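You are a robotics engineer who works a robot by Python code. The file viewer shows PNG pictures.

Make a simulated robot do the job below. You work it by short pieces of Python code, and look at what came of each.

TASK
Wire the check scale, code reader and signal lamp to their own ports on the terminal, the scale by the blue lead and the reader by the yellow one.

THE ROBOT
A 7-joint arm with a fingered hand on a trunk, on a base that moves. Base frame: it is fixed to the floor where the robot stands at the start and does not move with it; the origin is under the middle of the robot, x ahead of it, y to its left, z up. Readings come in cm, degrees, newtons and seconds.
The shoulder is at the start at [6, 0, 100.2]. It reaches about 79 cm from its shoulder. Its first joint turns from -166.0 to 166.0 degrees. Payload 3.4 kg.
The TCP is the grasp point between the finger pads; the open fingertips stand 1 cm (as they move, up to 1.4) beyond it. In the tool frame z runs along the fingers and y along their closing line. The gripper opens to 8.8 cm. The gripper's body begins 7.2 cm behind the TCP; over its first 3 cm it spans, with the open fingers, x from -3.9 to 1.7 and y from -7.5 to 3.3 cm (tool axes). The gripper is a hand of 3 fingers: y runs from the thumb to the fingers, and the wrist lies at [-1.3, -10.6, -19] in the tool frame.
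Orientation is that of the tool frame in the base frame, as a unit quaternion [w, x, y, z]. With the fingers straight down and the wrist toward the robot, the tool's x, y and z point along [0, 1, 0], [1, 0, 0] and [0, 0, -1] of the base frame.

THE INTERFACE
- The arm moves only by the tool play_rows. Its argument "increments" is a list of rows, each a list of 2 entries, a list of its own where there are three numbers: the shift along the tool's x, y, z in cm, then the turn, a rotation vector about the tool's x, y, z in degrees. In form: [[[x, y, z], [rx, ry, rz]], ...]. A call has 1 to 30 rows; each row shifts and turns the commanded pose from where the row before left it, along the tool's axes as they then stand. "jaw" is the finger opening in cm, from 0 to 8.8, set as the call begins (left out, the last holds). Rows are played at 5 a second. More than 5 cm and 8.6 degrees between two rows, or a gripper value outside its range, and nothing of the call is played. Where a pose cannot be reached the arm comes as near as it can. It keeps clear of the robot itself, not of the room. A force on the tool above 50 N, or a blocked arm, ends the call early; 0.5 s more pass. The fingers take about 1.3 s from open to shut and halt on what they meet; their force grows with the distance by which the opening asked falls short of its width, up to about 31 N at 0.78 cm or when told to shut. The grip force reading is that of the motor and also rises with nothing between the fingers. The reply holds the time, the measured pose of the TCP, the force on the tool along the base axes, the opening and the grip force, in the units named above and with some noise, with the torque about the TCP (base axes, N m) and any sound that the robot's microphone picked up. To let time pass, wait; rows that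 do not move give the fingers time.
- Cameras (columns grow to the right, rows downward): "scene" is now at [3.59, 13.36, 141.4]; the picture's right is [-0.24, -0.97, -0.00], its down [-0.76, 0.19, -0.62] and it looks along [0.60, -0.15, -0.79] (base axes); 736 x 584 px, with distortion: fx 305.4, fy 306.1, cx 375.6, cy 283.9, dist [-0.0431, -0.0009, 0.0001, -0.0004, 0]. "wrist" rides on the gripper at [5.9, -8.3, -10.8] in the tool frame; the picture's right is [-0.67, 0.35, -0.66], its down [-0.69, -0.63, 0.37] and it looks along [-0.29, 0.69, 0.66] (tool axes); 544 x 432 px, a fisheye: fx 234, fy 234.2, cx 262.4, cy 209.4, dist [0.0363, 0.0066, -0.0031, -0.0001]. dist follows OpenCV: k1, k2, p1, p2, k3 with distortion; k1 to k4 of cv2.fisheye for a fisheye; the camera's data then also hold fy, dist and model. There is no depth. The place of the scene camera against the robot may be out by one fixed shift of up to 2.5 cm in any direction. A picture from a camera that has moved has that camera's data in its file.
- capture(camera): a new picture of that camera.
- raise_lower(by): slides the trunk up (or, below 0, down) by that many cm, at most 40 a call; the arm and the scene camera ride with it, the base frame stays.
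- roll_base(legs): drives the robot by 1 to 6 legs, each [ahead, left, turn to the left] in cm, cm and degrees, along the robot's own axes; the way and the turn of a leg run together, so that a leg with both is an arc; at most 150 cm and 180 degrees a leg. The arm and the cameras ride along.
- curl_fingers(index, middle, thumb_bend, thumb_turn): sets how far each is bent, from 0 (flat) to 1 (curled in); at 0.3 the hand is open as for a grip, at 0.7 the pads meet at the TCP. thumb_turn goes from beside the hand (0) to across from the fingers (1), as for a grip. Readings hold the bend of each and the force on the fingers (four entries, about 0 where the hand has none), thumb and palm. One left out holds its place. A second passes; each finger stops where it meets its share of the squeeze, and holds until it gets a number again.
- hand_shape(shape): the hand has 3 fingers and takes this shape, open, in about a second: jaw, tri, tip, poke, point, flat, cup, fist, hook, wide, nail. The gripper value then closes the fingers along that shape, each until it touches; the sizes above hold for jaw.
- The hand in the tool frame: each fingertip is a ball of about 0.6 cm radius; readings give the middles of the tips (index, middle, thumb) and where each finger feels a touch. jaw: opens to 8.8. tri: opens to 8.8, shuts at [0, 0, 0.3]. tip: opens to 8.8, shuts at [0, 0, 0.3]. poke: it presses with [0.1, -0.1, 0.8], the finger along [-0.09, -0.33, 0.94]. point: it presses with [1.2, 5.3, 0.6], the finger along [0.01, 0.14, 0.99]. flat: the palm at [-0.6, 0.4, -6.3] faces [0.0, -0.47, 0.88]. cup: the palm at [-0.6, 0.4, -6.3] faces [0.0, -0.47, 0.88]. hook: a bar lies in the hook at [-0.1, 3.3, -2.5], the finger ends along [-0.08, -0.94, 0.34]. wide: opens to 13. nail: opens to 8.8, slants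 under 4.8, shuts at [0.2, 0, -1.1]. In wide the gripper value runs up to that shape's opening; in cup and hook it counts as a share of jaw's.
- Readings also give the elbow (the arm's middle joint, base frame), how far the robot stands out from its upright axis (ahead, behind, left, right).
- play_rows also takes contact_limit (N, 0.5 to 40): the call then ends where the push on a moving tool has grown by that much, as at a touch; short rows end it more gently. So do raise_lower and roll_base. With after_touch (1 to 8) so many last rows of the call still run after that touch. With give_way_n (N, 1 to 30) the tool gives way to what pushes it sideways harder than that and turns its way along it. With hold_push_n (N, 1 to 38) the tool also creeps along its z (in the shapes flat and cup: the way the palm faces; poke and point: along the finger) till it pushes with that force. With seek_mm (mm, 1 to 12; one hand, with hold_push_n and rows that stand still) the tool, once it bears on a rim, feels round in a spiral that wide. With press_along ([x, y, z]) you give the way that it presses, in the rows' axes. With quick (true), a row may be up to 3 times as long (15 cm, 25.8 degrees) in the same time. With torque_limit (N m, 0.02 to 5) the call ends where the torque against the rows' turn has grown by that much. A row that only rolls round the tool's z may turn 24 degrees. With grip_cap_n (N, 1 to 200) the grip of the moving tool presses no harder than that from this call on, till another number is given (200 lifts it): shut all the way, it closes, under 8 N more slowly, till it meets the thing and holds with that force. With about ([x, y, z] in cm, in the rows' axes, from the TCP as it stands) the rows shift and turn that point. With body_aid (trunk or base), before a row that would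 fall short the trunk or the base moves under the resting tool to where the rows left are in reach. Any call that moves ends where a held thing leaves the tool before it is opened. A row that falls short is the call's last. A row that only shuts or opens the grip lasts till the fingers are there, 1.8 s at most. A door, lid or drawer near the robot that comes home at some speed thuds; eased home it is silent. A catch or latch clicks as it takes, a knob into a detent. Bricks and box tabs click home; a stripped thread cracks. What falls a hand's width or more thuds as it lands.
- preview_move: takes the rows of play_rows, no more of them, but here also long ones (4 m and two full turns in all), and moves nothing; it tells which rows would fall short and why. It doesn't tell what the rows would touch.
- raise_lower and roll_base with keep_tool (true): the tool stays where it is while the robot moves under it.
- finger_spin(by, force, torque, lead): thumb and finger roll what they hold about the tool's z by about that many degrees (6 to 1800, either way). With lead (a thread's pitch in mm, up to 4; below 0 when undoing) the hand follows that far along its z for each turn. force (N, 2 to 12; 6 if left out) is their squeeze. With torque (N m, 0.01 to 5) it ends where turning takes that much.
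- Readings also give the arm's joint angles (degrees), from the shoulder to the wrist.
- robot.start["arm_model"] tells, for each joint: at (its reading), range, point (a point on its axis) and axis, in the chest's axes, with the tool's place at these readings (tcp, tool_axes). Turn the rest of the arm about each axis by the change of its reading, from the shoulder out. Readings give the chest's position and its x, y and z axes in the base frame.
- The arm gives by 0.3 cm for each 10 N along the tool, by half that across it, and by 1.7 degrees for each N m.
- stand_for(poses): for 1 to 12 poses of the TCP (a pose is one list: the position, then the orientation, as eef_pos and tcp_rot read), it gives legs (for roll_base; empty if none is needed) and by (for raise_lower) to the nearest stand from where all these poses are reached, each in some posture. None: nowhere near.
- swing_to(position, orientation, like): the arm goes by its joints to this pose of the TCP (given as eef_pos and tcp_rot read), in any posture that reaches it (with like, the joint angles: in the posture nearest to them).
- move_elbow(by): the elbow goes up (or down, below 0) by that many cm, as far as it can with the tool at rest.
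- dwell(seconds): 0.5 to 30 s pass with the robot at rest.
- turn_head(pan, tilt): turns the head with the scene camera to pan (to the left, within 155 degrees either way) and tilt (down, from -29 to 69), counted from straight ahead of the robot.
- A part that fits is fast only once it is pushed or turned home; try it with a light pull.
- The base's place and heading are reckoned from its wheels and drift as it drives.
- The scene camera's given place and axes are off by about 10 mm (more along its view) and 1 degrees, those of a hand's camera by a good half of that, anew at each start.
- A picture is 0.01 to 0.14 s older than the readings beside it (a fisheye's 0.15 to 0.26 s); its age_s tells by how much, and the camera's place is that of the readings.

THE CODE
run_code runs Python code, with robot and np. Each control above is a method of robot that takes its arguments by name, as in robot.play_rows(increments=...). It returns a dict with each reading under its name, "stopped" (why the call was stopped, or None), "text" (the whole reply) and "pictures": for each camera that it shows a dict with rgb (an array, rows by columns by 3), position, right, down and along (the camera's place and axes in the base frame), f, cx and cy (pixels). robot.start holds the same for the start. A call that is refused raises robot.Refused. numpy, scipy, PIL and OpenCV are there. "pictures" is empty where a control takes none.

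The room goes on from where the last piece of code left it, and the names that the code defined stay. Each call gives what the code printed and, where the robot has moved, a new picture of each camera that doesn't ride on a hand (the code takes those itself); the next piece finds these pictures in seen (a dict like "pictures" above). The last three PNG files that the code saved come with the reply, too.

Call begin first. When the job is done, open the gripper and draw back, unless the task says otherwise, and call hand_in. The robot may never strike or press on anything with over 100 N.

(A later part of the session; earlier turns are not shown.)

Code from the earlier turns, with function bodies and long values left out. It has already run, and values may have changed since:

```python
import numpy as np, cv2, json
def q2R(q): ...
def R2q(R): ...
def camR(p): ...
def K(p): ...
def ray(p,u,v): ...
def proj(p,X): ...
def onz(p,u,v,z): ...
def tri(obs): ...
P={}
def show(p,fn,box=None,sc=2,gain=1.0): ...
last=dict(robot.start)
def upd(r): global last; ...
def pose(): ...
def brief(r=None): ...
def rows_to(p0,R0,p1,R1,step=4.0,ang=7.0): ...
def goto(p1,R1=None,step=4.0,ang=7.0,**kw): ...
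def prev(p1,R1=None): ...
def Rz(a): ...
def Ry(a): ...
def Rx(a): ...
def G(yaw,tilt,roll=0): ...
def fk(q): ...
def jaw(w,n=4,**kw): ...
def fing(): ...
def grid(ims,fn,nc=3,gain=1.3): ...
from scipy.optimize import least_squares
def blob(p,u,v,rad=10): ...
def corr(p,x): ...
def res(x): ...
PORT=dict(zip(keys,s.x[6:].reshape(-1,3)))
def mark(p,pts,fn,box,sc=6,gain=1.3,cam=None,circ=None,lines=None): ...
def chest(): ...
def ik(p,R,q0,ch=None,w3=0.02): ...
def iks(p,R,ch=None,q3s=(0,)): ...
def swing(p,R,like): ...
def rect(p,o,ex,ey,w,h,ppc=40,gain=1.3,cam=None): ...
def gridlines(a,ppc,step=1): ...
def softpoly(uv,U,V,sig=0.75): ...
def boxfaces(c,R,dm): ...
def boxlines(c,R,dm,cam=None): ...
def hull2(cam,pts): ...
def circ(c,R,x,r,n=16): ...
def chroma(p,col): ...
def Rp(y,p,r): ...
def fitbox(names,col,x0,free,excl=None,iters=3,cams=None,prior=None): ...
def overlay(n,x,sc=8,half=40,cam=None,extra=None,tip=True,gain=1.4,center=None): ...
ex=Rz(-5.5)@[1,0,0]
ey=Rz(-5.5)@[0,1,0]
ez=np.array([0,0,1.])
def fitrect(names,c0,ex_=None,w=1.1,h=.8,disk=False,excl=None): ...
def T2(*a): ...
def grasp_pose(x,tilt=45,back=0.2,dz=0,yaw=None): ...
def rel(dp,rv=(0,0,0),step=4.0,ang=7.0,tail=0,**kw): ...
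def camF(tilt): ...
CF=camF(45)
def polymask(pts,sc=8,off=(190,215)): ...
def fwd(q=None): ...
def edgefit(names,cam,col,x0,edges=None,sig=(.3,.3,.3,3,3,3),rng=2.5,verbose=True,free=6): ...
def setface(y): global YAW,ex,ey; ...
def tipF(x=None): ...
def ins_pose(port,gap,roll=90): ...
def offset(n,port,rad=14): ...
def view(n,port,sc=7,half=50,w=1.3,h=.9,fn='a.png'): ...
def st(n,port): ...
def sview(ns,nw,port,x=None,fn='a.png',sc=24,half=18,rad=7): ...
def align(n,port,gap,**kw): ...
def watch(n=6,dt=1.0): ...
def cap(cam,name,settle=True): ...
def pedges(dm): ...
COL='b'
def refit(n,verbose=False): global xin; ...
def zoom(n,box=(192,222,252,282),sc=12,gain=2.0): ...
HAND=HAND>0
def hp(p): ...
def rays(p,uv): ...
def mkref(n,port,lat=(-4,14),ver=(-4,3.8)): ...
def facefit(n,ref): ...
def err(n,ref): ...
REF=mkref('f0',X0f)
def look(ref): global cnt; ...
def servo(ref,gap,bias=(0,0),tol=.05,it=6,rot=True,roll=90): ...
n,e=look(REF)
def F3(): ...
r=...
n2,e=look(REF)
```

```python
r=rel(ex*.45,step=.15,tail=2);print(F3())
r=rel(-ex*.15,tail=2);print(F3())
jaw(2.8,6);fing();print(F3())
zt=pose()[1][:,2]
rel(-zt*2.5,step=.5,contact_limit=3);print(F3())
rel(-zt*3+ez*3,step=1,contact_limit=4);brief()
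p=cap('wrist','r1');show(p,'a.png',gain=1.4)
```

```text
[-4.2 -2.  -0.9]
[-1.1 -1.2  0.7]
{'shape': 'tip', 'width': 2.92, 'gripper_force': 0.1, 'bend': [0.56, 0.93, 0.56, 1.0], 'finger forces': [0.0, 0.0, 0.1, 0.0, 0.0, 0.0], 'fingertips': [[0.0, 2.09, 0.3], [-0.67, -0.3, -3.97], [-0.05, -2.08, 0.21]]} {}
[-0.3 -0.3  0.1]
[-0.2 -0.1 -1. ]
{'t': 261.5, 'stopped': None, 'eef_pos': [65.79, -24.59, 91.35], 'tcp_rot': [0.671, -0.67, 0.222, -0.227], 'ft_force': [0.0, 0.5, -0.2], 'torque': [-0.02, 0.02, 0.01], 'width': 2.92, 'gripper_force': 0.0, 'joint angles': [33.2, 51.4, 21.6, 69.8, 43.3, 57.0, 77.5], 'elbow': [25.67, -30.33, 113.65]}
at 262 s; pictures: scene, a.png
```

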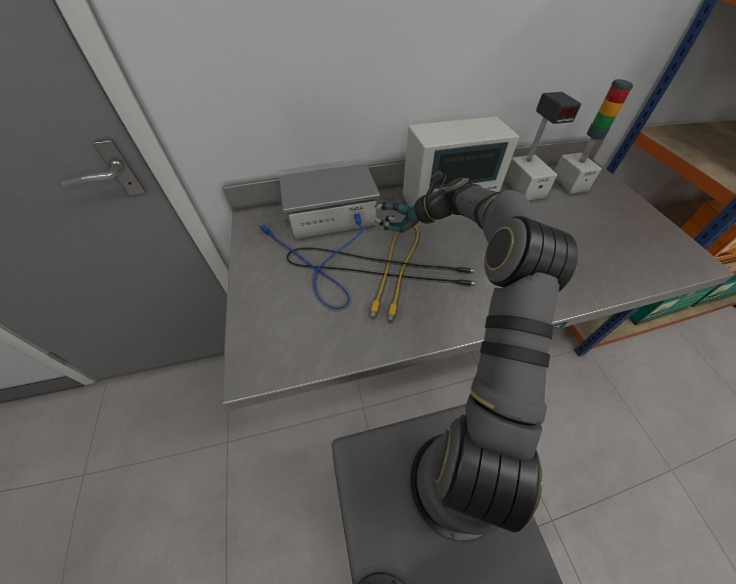

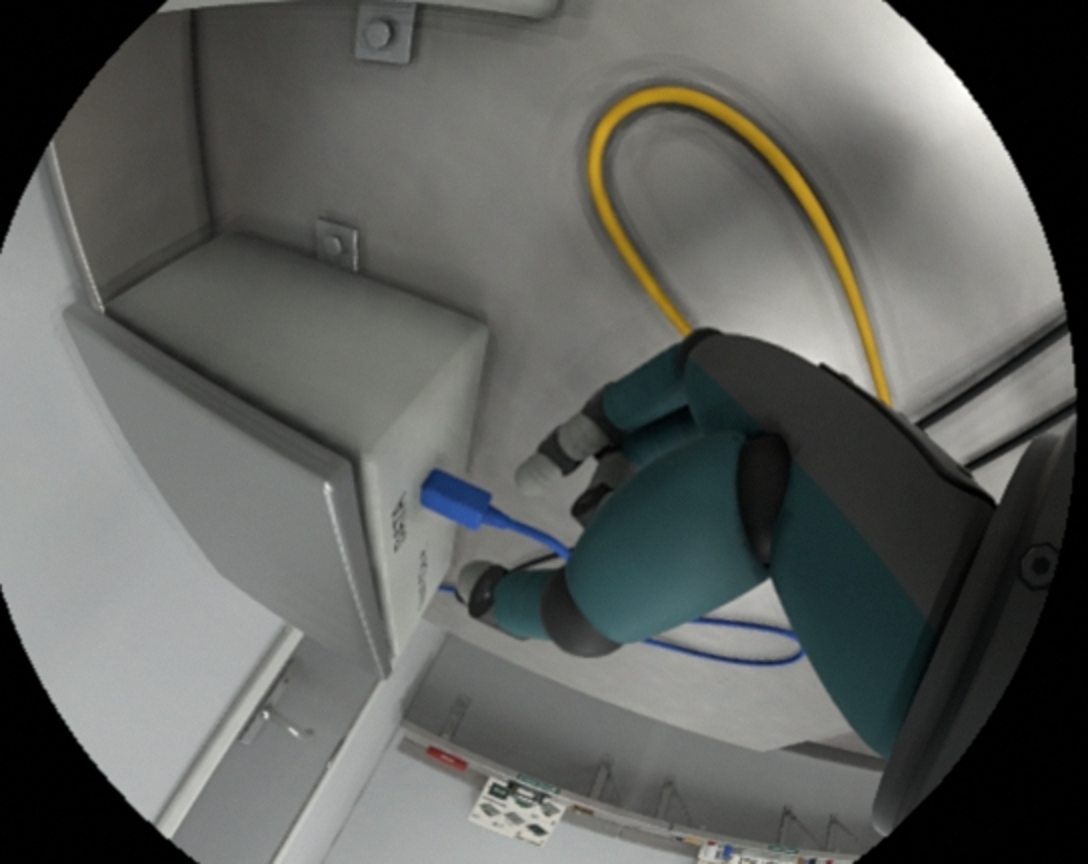

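```python
goto([60,-22,100],G(-5,45,90));goto([58,-14,100],G(5,45,45),ang=6)
upd(robot.roll_base(legs=[[0.5,14,0]]));print(last['robot x, y, heading'],last['eef_pos'])
goto([64,2,98],G(20,45,0),ang=6);brief()
a=cap('wrist','h0')
goto([72,6,91],G(22,45,0));brief()
b=cap('wrist','h1')
goto([74,5,89.5],G(30,48,0),contact_limit=4);brief()
c=cap('wrist','h2')
show(a,'a.png',gain=1.3);show(c,'b.png',gain=1.3)
```

```text
[2.99, -3.58, -5.0] [59.6, -0.13, 100.05]
{'t': 269.6, 'stopped': None, 'eef_pos': [63.94, 1.99, 98.14], 'tcp_rot': [-0.064, 0.91, 0.158, 0.377], 'ft_force': [-0.5, -0.3, -0.3], 'torque': [0.02, 0.02, 0.02], 'width': 2.92, 'gripper_force': 0.1, 'joint angles': [-13.4, 17.3, 8.6, 103.7, -75.5, 37.9, 156.5], 'elbow': [19.83, -1.57, 123.62]}
{'t': 272.1, 'stopped': None, 'eef_pos': [72.07, 6.02, 90.95], 'tcp_rot': [-0.076, 0.906, 0.177, 0.376], 'ft_force': [0.2, 0.0, -0.3], 'torque': [0.03, 0.0, 0.01], 'width': 2.92, 'gripper_force': 0.0, 'joint angles': [-16.8, 41.1, 7.8, 81.1, -79.3, 37.4, 158.1], 'elbow': [28.35, 0.93, 117.06]}
{'t': 274.2, 'stopped': None, 'eef_pos': [74.0, 5.03, 89.48], 'tcp_rot': [-0.105, 0.883, 0.236, 0.392], 'ft_force': [0.4, 1.0, 0.0], 'torque': [0.01, -0.02, 0.02], 'width': 2.92, 'gripper_force': 0.0, 'joint angles': [-15.0, 43.5, 3.9, 81.3, -90.2, 25.0, 165.2], 'elbow': [29.21, 0.12, 116.23]}
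at 275 s; pictures: scene, a.png, b.png
```

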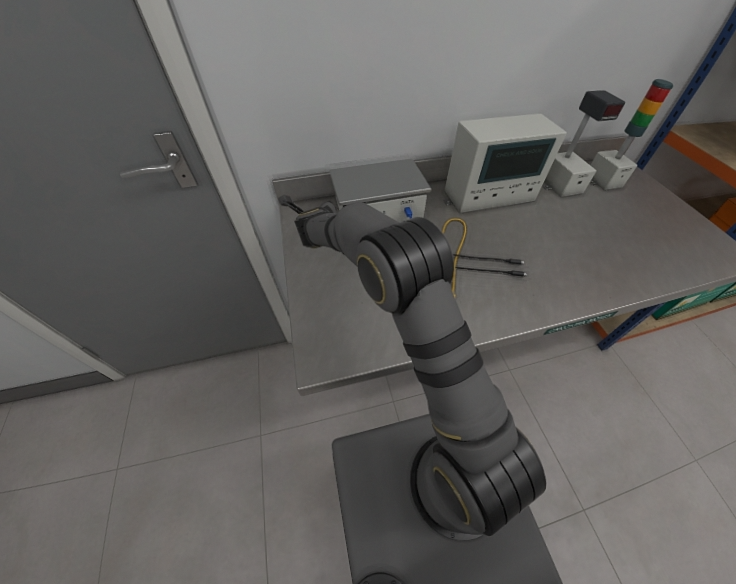

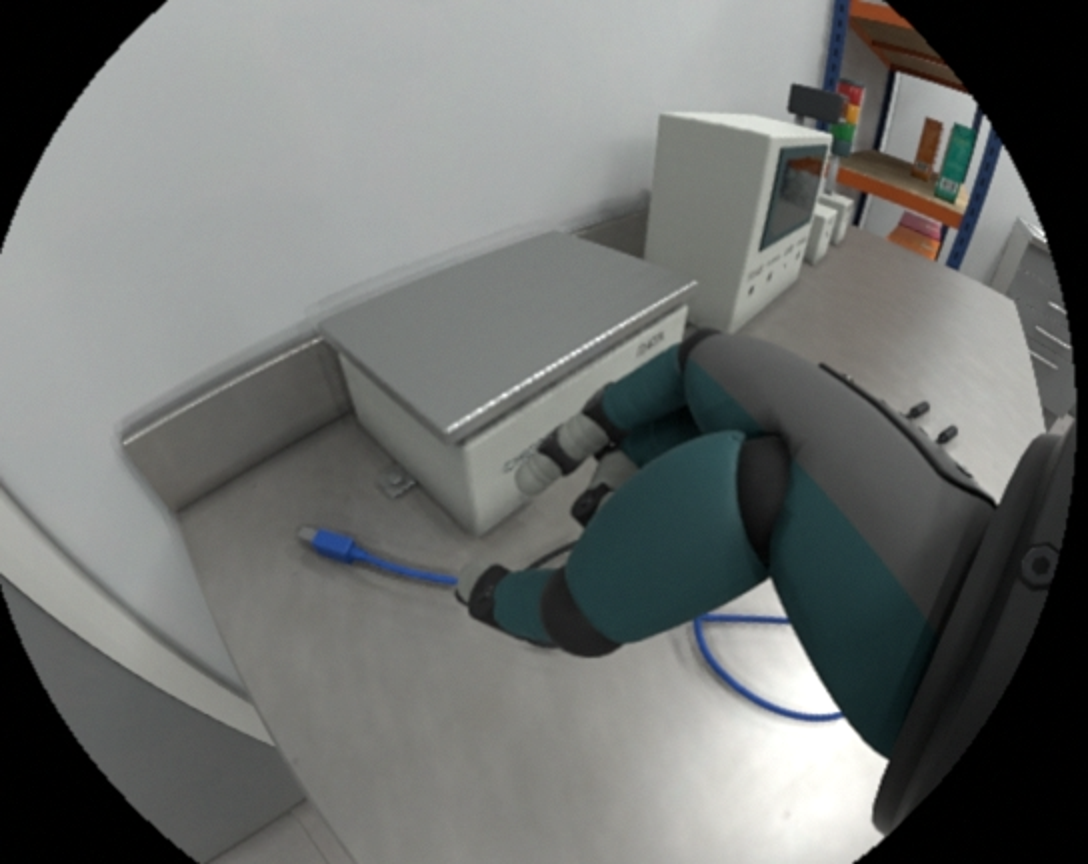

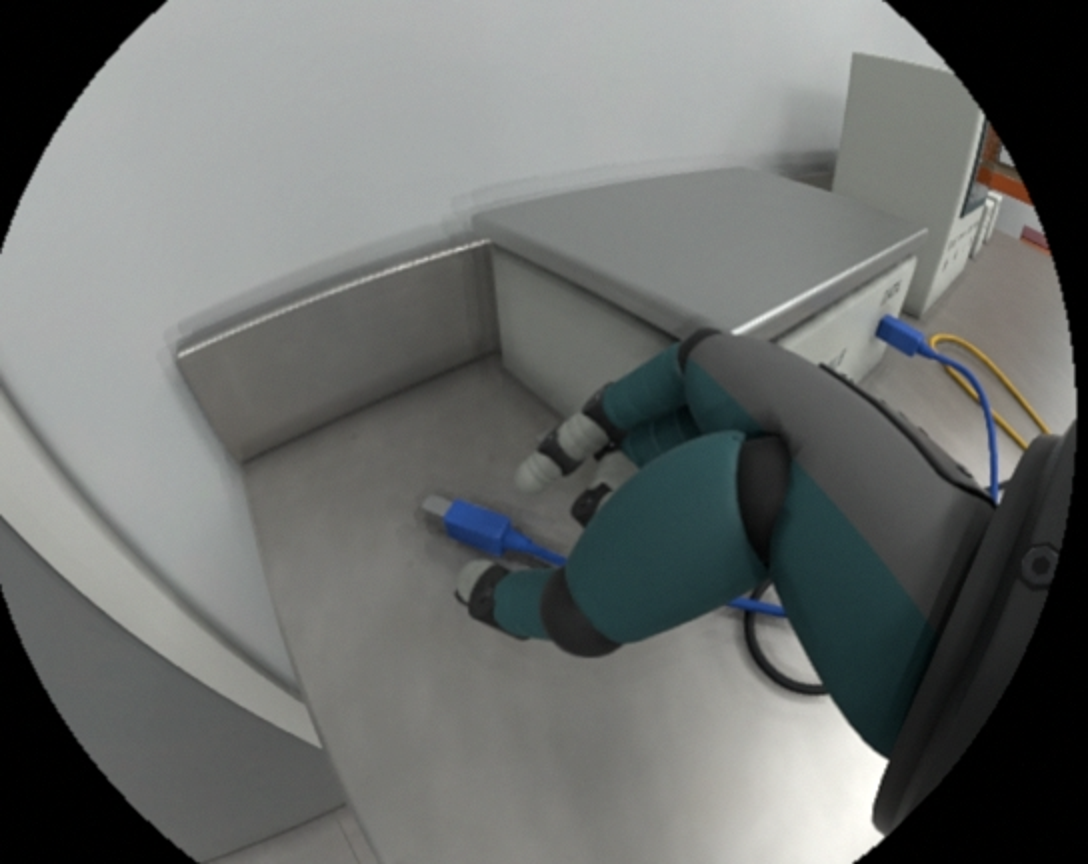

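```python
c0=tri([(P['h0'],166.5,272.5),(P['h2'],238.5,263.5)])[0];print(c0)
xb2=fitbox(['h0','h1','h2'],'b',np.r_[c0,25,0,0,2.7,1.24,1.35],range(9),prior=[0,0,0,0,0,0,10,10,10])
grid([overlay(n,xb2,6) for n in('h0','h1','h2')],'a.png',3,1)
print('platter corner',T2(('h0',448,431),('h2',735,334)))
q=np.array(last['joint angles'])
for t in(45,48,52):
    pg,Rg=grasp_pose(xb2,t);print(t,ik(pg,Rg,q))
    print('  knuckle',(pg+Rg@[0,4,-4]).round(1),'palm',(pg+Rg@[1.7,3.3,-7.2]).round(1),(pg+Rg@[1.7,3.3,-10.2]).round(1),'low',(pg+Rg@[-3.9,0,-7.2]).round(1))
```

```text
[78.14616787  4.52040618 84.64891917]
fit [77.96  4.54 84.88 26.91  2.79 -2.59  2.63  1.17  1.36] rms 5.6
platter corner (array([72.30354616, -2.0474229 , 93.88572433]), [0.01, 0.01])
45 (array([-15. ,  56.7,   3.9,  65.2, -79.4,  28.3, 153.5]), 0.0)
  knuckle [76.8 -0.5 87.9] palm [75.6 -0.4 91.4] [73.7 -1.3 93.5] low [70.5  0.8 87.4]
48 (array([-14.7,  56.2,   3.9,  67.9, -88.2,  27. , 163.9]), 0.0)
  knuckle [76.7 -0.6 87.7] palm [75.3 -0.5 91.1] [73.3 -1.5 93.2] low [70.4  0.7 87. ]
52 (array([-37.6,  61.2, -34.3,  70.8, -66.3,   9.2, 172. ]), 0.0)
  knuckle [76.5 -0.7 87.5] palm [74.9 -0.7 90.8] [72.8 -1.8 92.7] low [70.3  0.7 86.4]
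at 275 s; pictures: a.png
```

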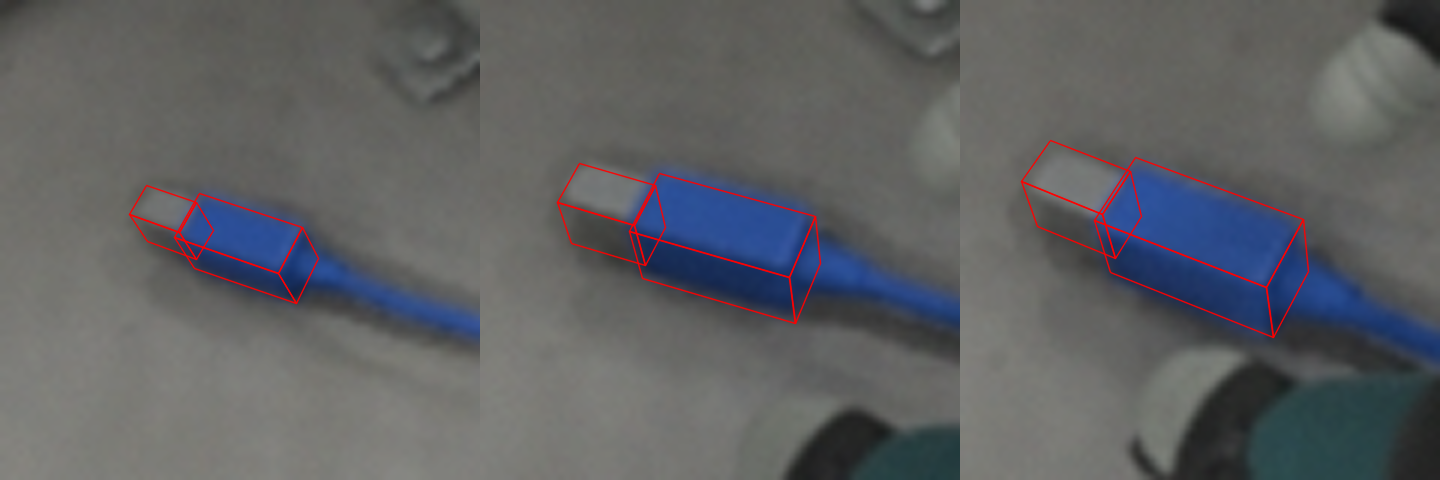

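```python
ZC=84.28;DM=[2.7,1.22,1.4]
def ontable(names,col,x,excl=None):
    x=np.r_[x[:2],ZC,x[3],0,0,DM];return fitbox(names,col,x,[0,1,3],excl=excl)
xb2=ontable(['h1','h2'],'b',np.r_[78.3,4.1,0,26])
pg,Rg=grasp_pose(xb2,46,back=.25)
jaw(2.5,3)
goto(pg+[0,0,3.5],Rg,step=1,contact_limit=3)
goto(pg+[0,0,0.9],Rg,step=.5,contact_limit=3);brief()
p=cap('wrist','h3');a=overlay('h3',xb2)
FING=polymask([(330,560),(350,470),(430,440),(520,440),(570,455),(760,455),(790,380),(960,180),(960,880),(400,680)])
x3=ontable(['h3'],'b',xb2,excl=lambda n:FING);grid([a,overlay('h3',x3)],'a.png',2,1);fing()
```

```text
fit [78.37  4.37 84.28 25.03  0.    0.    2.7   1.22  1.4 ] rms 6.6
{'t': 279.7, 'stopped': None, 'eef_pos': [78.0, 4.13, 85.44], 'tcp_rot': [-0.084, 0.898, 0.2, 0.382], 'ft_force': [-0.2, 0.6, -0.2], 'torque': [0.0, 0.03, 0.0], 'width': 2.24, 'gripper_force': 0.0, 'joint angles': [-14.4, 58.3, 5.8, 62.3, -80.2, 31.0, 154.1], 'elbow': [32.77, 0.43, 110.43]}
fit [78.35  4.37 84.28 24.85  0.    0.    2.7   1.22  1.4 ] rms 4.8
{'shape': 'tip', 'width': 2.24, 'gripper_force': 0.1, 'bend': [0.58, 0.93, 0.6, 1.0], 'finger forces': [0.1, 0.0, 0.0, 0.1, 0.1, 0.0], 'fingertips': [[0.1, 1.82, 0.35], [-0.67, -0.3, -3.97], [-0.01, -1.93, 0.27]]} {}
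at 280 s; pictures: scene, a.png
```

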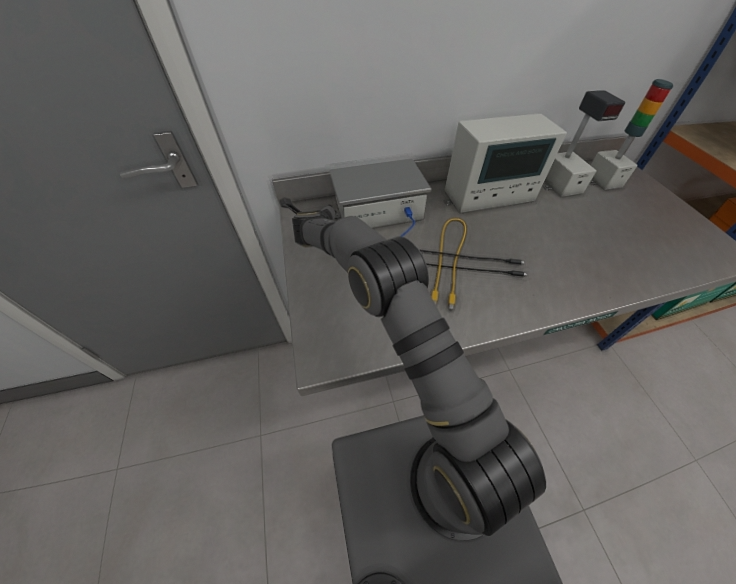

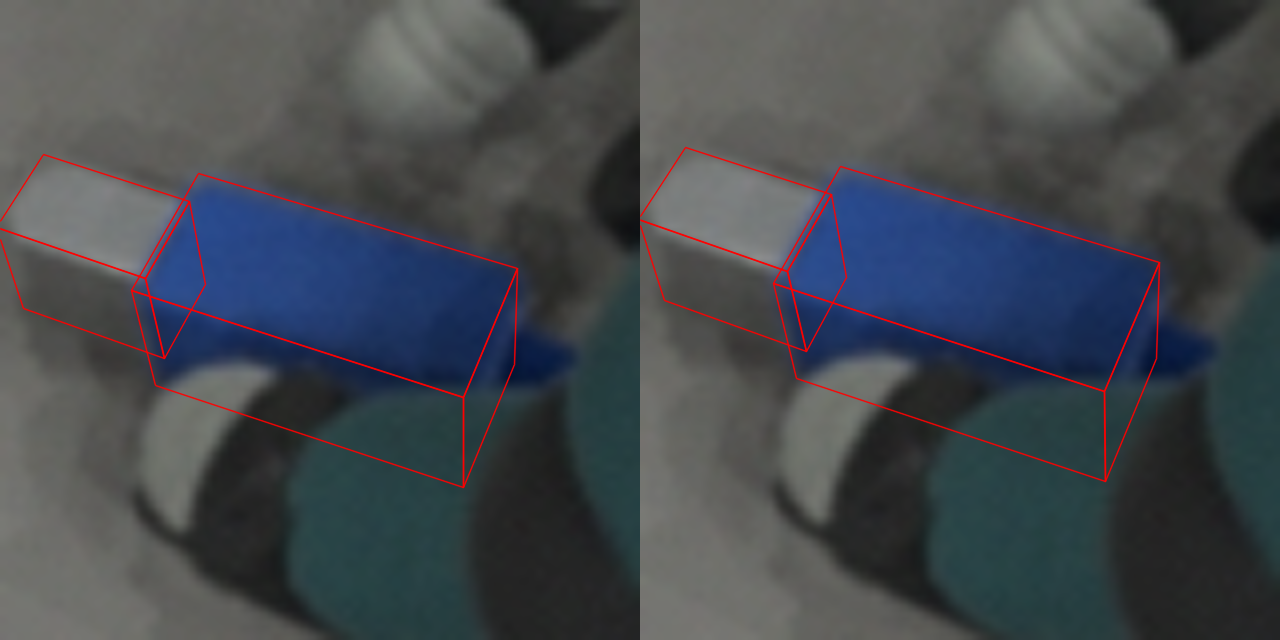

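```python
def touch_close(pg,w=0.0):
    d=pg-pose()[0];d[2]=0;rel(d)
    r=rel([0,0,-1.4],step=.1,contact_limit=2.5);print('touch at',last['eef_pos'],last.get('touch'))
    rel([0,0,.08])
    jaw(0,8,grip_cap_n=6);fing()
    jaw(w,5,grip_cap_n=200);fing()
touch_close(grasp_pose(x3,46,back=.25)[0])
cap('wrist','h4')
rel([0,0,2],step=.5);goto(pose()[0]+[-5,0,4],contact_limit=4)
cap('wrist','h5');fing()
xin=np.array([.55,.12,-.3,0,1,0,2.73,1.24,1.46]);refit('h4');refit('h5')
grid([overlay(n,xin,8,45,cam=CF) for n in('h4','h5')],'a.png',2,1)
watch(8)
```

```text
STOP stopped in row 14: the force on the tool changed by as much as was asked; the commanded pose now lies on the row's line, as far along as the tool got
touch at [77.72, 4.11, 84.62] [[-0.37, 1.9, 0.93], None, [-0.38, -2.08, 0.9]]
{'shape': 'tip', 'width': 1.01, 'gripper_force': 3.2, 'bend': [0.64, 0.97, 0.66, 1.0], 'finger forces': [2.8, 0.1, 0.0, 0.1, 2.9, 0.1], 'fingertips': [[-0.03, 1.1, 0.3], [-0.71, -0.23, -4.4], [-0.02, -1.01, 0.21]]} {'touch': [[0.09, 0.76, 0.33], None, [-0.04, -0.64, 0.25]]}
{'shape': 'tip', 'width': 0.97, 'gripper_force': 14.4, 'bend': [0.66, 1.0, 0.66, 1.0], 'finger forces': [12.1, 0.1, 0.0, 0.0, 12.2, 0.0], 'fingertips': [[0.03, 0.92, 0.36], [-0.71, -0.19, -4.89], [0.09, -0.97, 0.18]]} {'touch': [[0.0, 0.72, 0.33], None, [0.13, -0.54, 0.28]]}
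{'shape': 'tip', 'width': 0.97, 'gripper_force': 14.3, 'bend': [0.66, 1.0, 0.66, 1.0], 'finger forces': [12.2, 0.0, 0.0, 0.0, 12.3, 0.0], 'fingertips': [[0.07, 1.0, 0.24], [-0.71, -0.19, -4.89], [0.09, -0.97, 0.18]]} {'touch': [[0.13, 0.7, 0.29], None, [0.06, -0.65, 0.2]]}
plug [ 0.43  0.1   0.04 -3.21 -3.62 -0.88] tip [ 3.13 -0.06 -0.13]
plug [ 0.43  0.1   0.05 -3.59 -4.24 -0.94] tip [ 3.14 -0.07 -0.15]
295.2 0.97 14.3 12.1 [0.07, 1.0, 0.24] [0.09, -0.97, 0.18] [29.02 27.35]
296.2 0.97 14.1 12.3 [0.07, 1.0, 0.24] [0.09, -0.97, 0.18] [28.28 27.11]
297.2 0.97 14.0 12.3 [0.07, 1.0, 0.24] [0.09, -0.97, 0.18] [28.31 27.17]
298.3 0.97 14.1 12.4 [0.07, 1.0, 0.24] [0.09, -0.97, 0.18] [28.3  27.13]
299.3 0.97 13.8 12.3 [0.07, 1.0, 0.24] [0.09, -0.97, 0.18] [28.4 27.1]
300.3 0.97 14.2 12.3 [0.07, 1.0, 0.24] [0.09, -0.97, 0.18] [28.31 27.18]
301.3 0.97 14.5 12.3 [0.07, 1.0, 0.24] [0.09, -0.97, 0.18] [28.33 27.15]
302.3 0.97 14.3 13.1 [0.07, 1.0, 0.24] [0.14, -0.97, 0.29] [28.41 27.16]
at 303 s; pictures: scene, a.png
```

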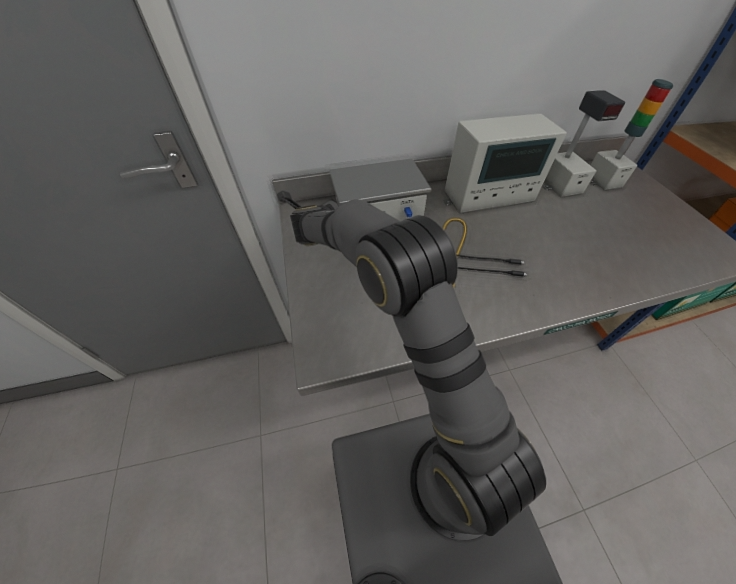

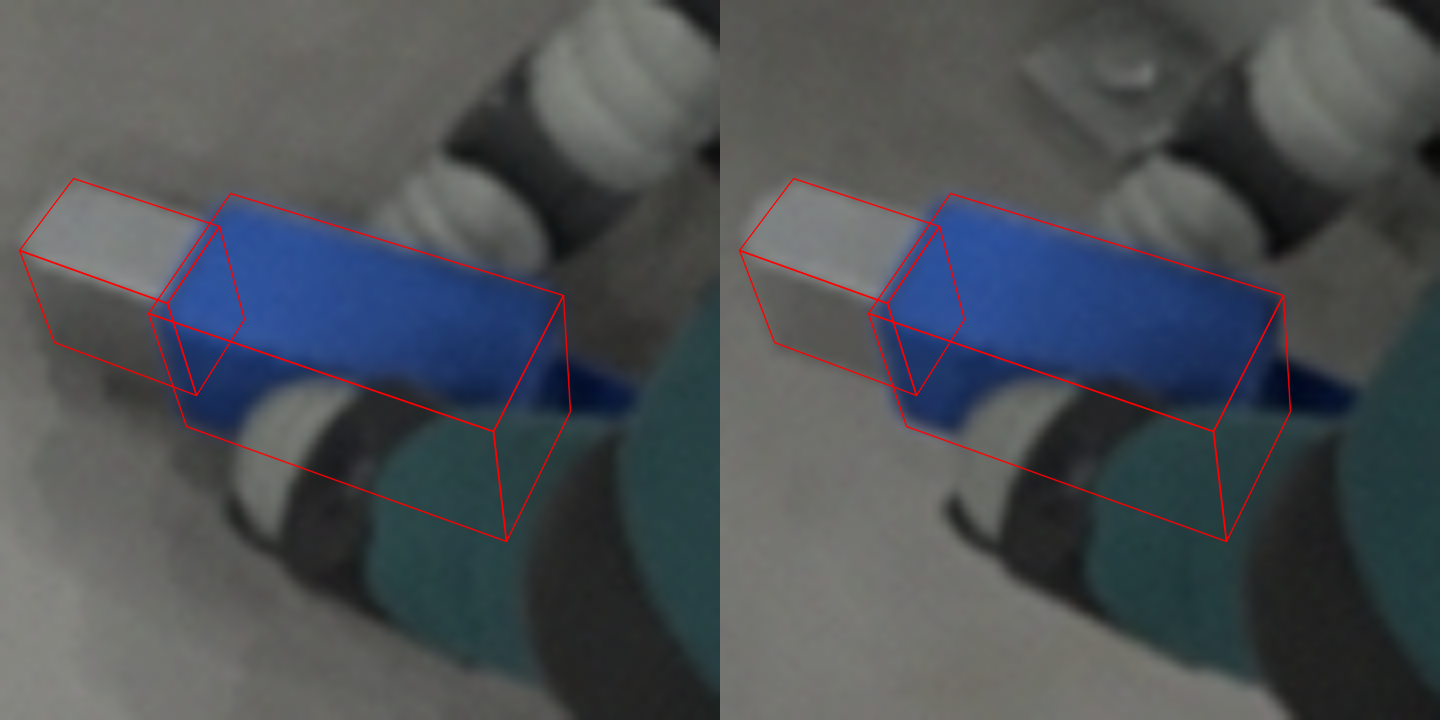

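```python
goto([66,1,97],G(18,45,10),contact_limit=5);goto([60,-7,99],G(5,45,45),ang=5,step=2);print(last['ft_force'])
upd(robot.roll_base(legs=[[0,-14,0]],keep_tool=True));print(last['robot x, y, heading'],last['eef_pos'])
goto([58,-18,99],G(-5,45,90),ang=5,step=2);brief();fing()
p=cap('scene','i0s');show(p,'a.png',(220,130,560,360),3,1.4)
upd(robot.roll_base(legs=[[0,-20,0]]));print(last['robot x, y, heading'],last['eef_pos'],last['ft_force'])
p=cap('wrist','i0');show(p,'b.png',gain=1.3)
```

```text
[0.9, -0.3, -0.2]
[2.21, -17.08, -5.1] [59.99, -6.71, 98.9]
{'t': 316.1, 'stopped': None, 'eef_pos': [58.06, -17.95, 98.98], 'tcp_rot': [-0.641, 0.641, -0.299, 0.298], 'ft_force': [-0.8, -0.2, -1.2], 'torque': [0.0, -0.01, 0.03], 'width': 0.92, 'gripper_force': 14.0, 'joint angles': [45.5, 15.7, 35.5, 111.1, 59.3, 40.6, 79.6], 'elbow': [15.42, -23.66, 123.98]}
{'shape': 'tip', 'width': 0.92, 'gripper_force': 14.0, 'bend': [0.65, 1.0, 0.67, 1.0], 'finger forces': [13.2, 0.0, 0.0, 0.0, 12.9, 0.1], 'fingertips': [[0.05, 1.06, 0.2], [-0.71, -0.19, -4.89], [0.01, -0.91, 0.16]]} {'touch': [[-0.06, 0.8, 0.32], None, [-0.01, -0.53, 0.2]]}
[-0.26, -37.09, -5.1] [56.27, -38.07, 99.03] [-0.4, -0.5, 1.1]
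at 319 s; pictures: scene, a.png, b.png
```

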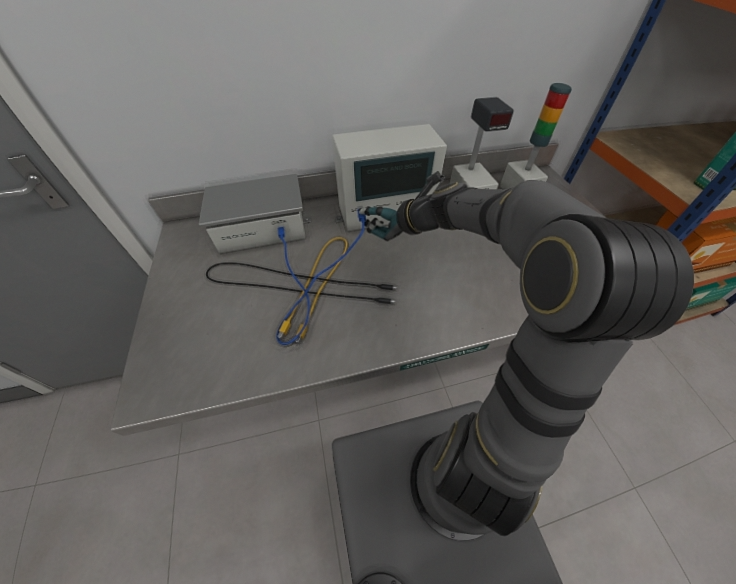

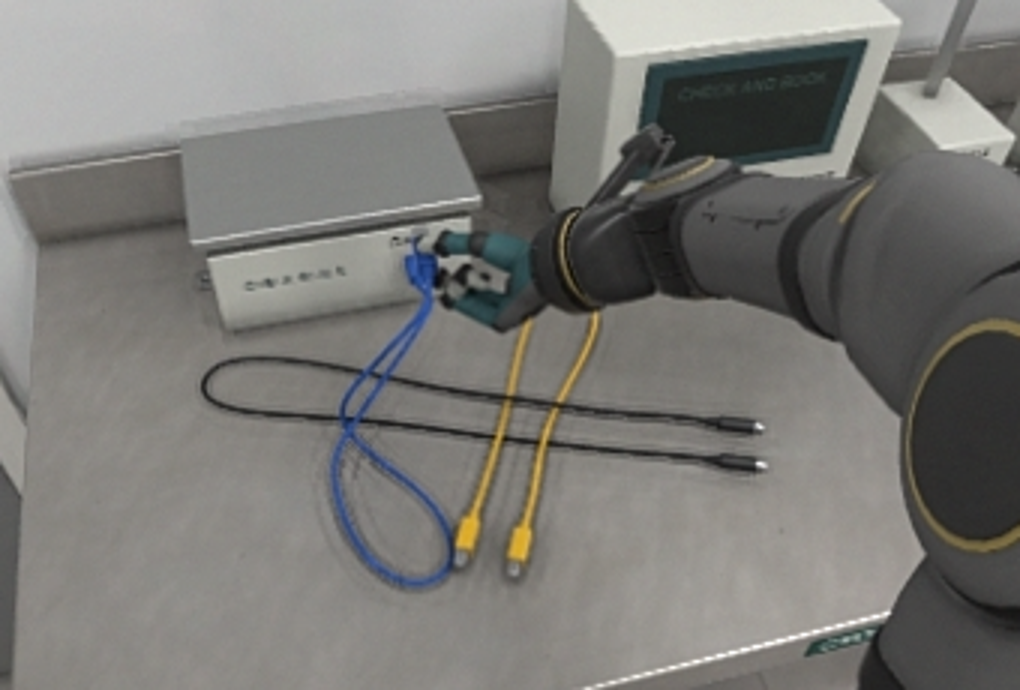

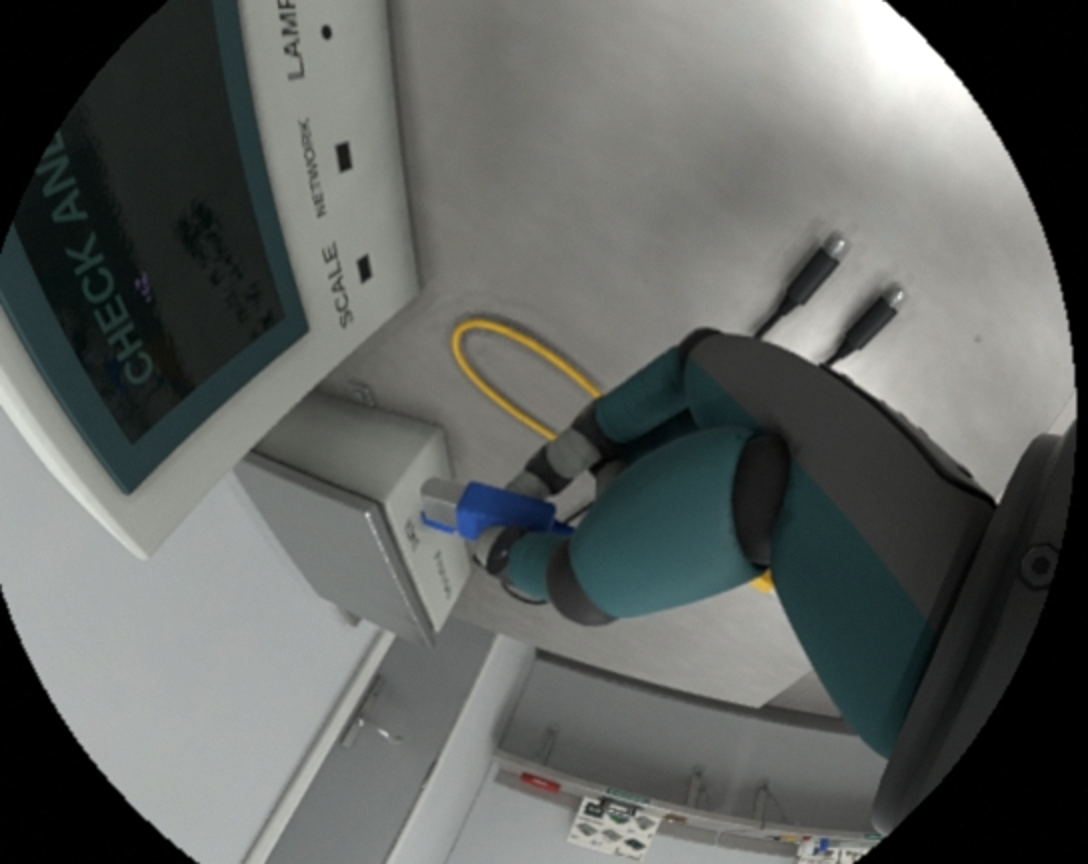

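```python
RI=G(-5.2,45,90)
def survey(pts,tag,R,keysS,rad=14):
    ns=[]
    for i,p_ in enumerate(pts):
        r=goto(p_,R,step=2,contact_limit=6)
        if r['stopped']: break
        cap('wrist',tag+str(i));ns.append(tag+str(i))
    out={}
    for k,X0_ in keysS.items():
        o=[]
        for n in ns:
            p=P[n];u,v=proj(p,X0_)[0]
            if not(20<u<520 and 8<v<420) or HAND[int(v),int(u)]: continue
            a,b,m=blob(p,u,v,rad);o.append((p,a,b));print('  ',k,n,np.round([a-u,b-v],1),m)
        if len(o)>1: X,e=tri(o);print(k,X.round(2),e);out[k]=X
    grid([P[n]['rgb'] for n in ns],'a.png',2);return out
o=survey([[59,-34,92],[56,-42,93],[60,-46,90.5],[61.5,-40.5,89.5]],'j',RI,{k:PORT[k] for k in('tS','tN','tL')})
d=o['tS']-o['tL'];print('yaw',-np.degrees(np.arctan2(d[0],d[1])))
```

```text
tS j0 [-2.3  0.5] 171
   tS j1 [-0.9 -0.3] 82
   tS j2 [-1.7 -0.9] 68
   tS j3 [-4.6 -2. ] 131
tS [ 69.09 -41.28  88.57] [0.01, 0.1, 0.07, 0.15]
   tN j0 [-2.9  1.8] 221
   tN j1 [-1.   0.4] 122
   tN j2 [-2.2 -0.7] 127
   tN j3 [-5.6 -1.5] 246
tN [ 68.56 -47.27  88.59] [0.02, 0.1, 0.06, 0.16]
   tL j1 [-1.2  0.6] 46
   tL j2 [-2.8 -1.1] 66
   tL j3 [-6.1 -0.6] 106
tL [ 67.84 -53.23  88.74] [0.11, 0.04, 0.12]
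yaw -5.9925745268734705
at 336 s; pictures: scene, a.png
```

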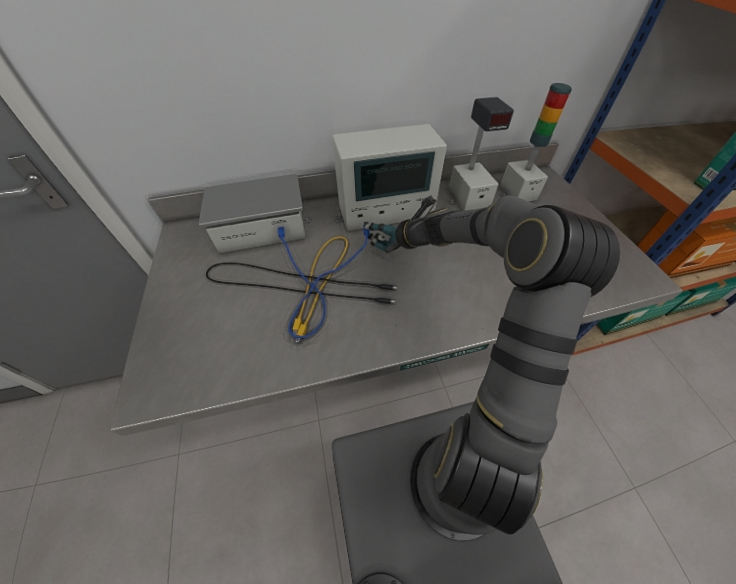

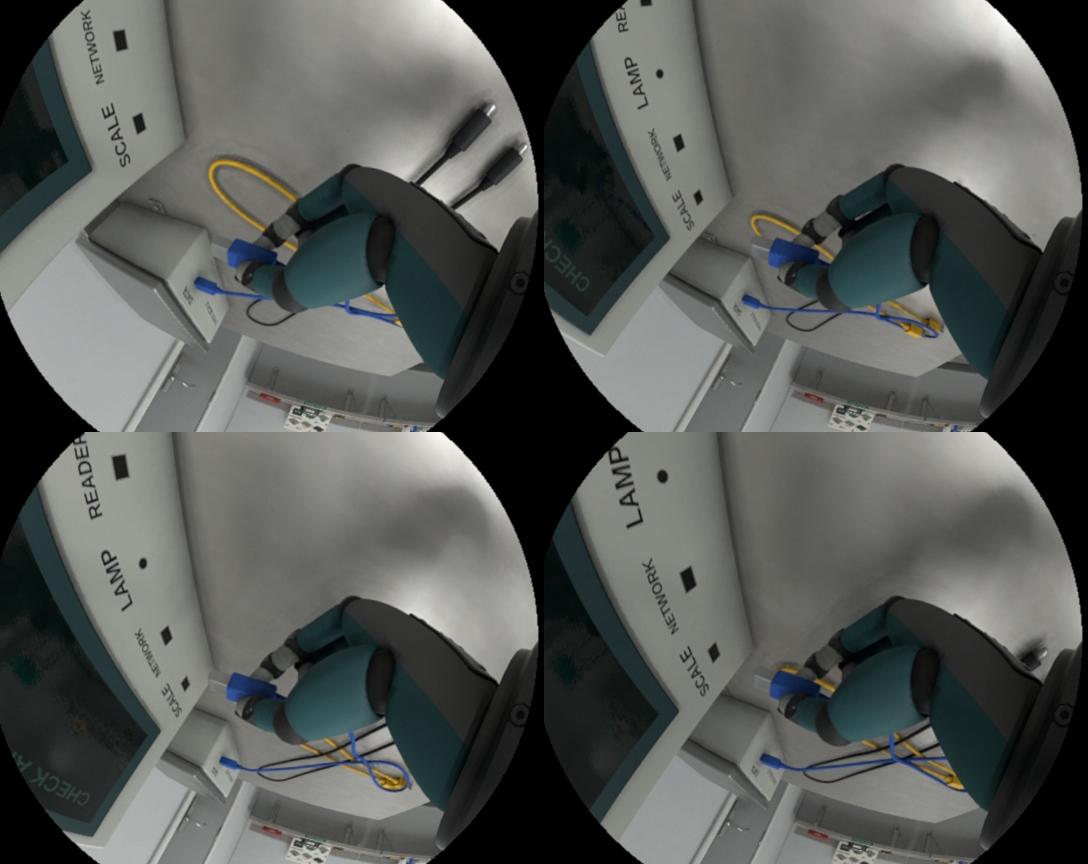

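```python
def rowfit(ns,X0_,yaw0,sp0=5.95,spsig=.05):
    ob=[]
    for j,n in enumerate(ns):
        p=P[n]
        for k in range(4):
            u,v=proj(p,X0_-Rz(yaw0)[:,1]*sp0*k)[0]
            if not(20<u<520 and 14<v<420) or HAND[int(v),int(u)] or np.hypot(u-262,v-209)>262: continue
            a,b,m=blob(p,u,v,14)
            if np.hypot(a-u,b-v)<9: ob.append((j,k,a,b))
    def f(x):
        out=[]
        for j,k,a,b in ob: out.append((proj(corr(P[ns[j]],x[5+6*j:11+6*j]),x[:3]-Rz(x[3])[:,1]*x[4]*k)[0]-[a,b])/.2)
        out.append(x[5:]/np.tile([.06]*3+[.1]*3,len(ns)));out.append([(x[4]-sp0)/spsig]);return np.concatenate(out)
    s=least_squares(f,np.r_[X0_,yaw0,sp0,np.zeros(6*len(ns))],loss='soft_l1');print('row',s.x[:5].round(2),len(ob),np.std(s.fun).round(2));print(s.x[5:].reshape(-1,6).round(2));return s.x[:5]
row=rowfit(['i0','j0','j1','j2','j3'],o['tS'],-5.5,spsig=1)
DMH=[2.63,1.19,1.41];TIP=[1.3,.77,1.13];YOFF=.18
def refit(n,verbose=False,quiet=False):
    global xin
    ft=np.array(P[n]['r']['fingertips']);y=-(ft[0,1]+ft[2,1])/2+YOFF;y=.5*y+.5*refit.y if refit.y is not None else y;refit.y=y
    x=xin.copy();los=x[:3]-CF['position'];x[:3]+=los*(y-x[1])/los[1];x[5]=0;x[6:]=DMH
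    x1=edgefit([n],CF,COL,x,sig=(.3,.03,.3,8,8,2),rng=5,verbose=False)
    x1[1]=y;x1[5]=0
    xin=edgefit([n],CF,COL,x1,sig=(.3,.03,.3,6,6,2),rng=2,verbose=verbose)
    if not quiet: print('plug',xin[:6].round(2),'tip',tipF().round(2))
    return xin
refit.y=None
for n in('h5','j0','j2','j3'): refit(n)
setface(row[3]);XP=row[:3]
pi_,Ri=ins_pose(XP,1.6);goto(pi_,Ri,step=1,contact_limit=3)
cap('wrist','k0');refit('k0');e,X5=offset('k0',XP,9);view('k0',X5,fn='b.png');cap('scene','k0s',False);sview('k0s','k0',X5,rad=9)
```

```text
row [ 69.01 -41.3   88.59  -4.86   5.97] 15 0.52
[[-0.04 -0.02 -0.08  0.06 -0.06 -0.02]
 [ 0.02 -0.03  0.03 -0.    0.02  0.03]
 [-0.03 -0.01 -0.02  0.03 -0.03 -0.01]
 [-0.01  0.01 -0.01  0.04 -0.   -0.01]
 [ 0.13  0.07  0.08 -0.01  0.08 -0.02]]
plug [ 0.43  0.16  0.19 -0.87 -1.42 -0.59] tip [3.04 0.12 0.13]
plug [ 0.43  0.13  0.27 -1.04  3.82  0.25] tip [3.04 0.08 0.44]
plug [ 0.49  0.17  0.15  2.6   7.98 -0.83] tip [3.08 0.29 0.51]
plug [ 0.51  0.16  0.34  1.73 10.7   0.86] tip [3.08 0.24 0.83]
plug [ 0.54  0.17  0.28 -0.47  9.8   0.01] tip [3.11 0.14 0.72]
port seen [ 69.   -41.49  88.66] area 114 port-tip (along,left,up) [ 1.62 -0.38  0.32]
shift 1.3263915767677759 4.80973194547235 13
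px per cm left [[-3.64  0.59]] up [[-0.16 -3.02]] along [[-0.79 -2.27]]
at 338 s; pictures: scene, b.png, a.png
```

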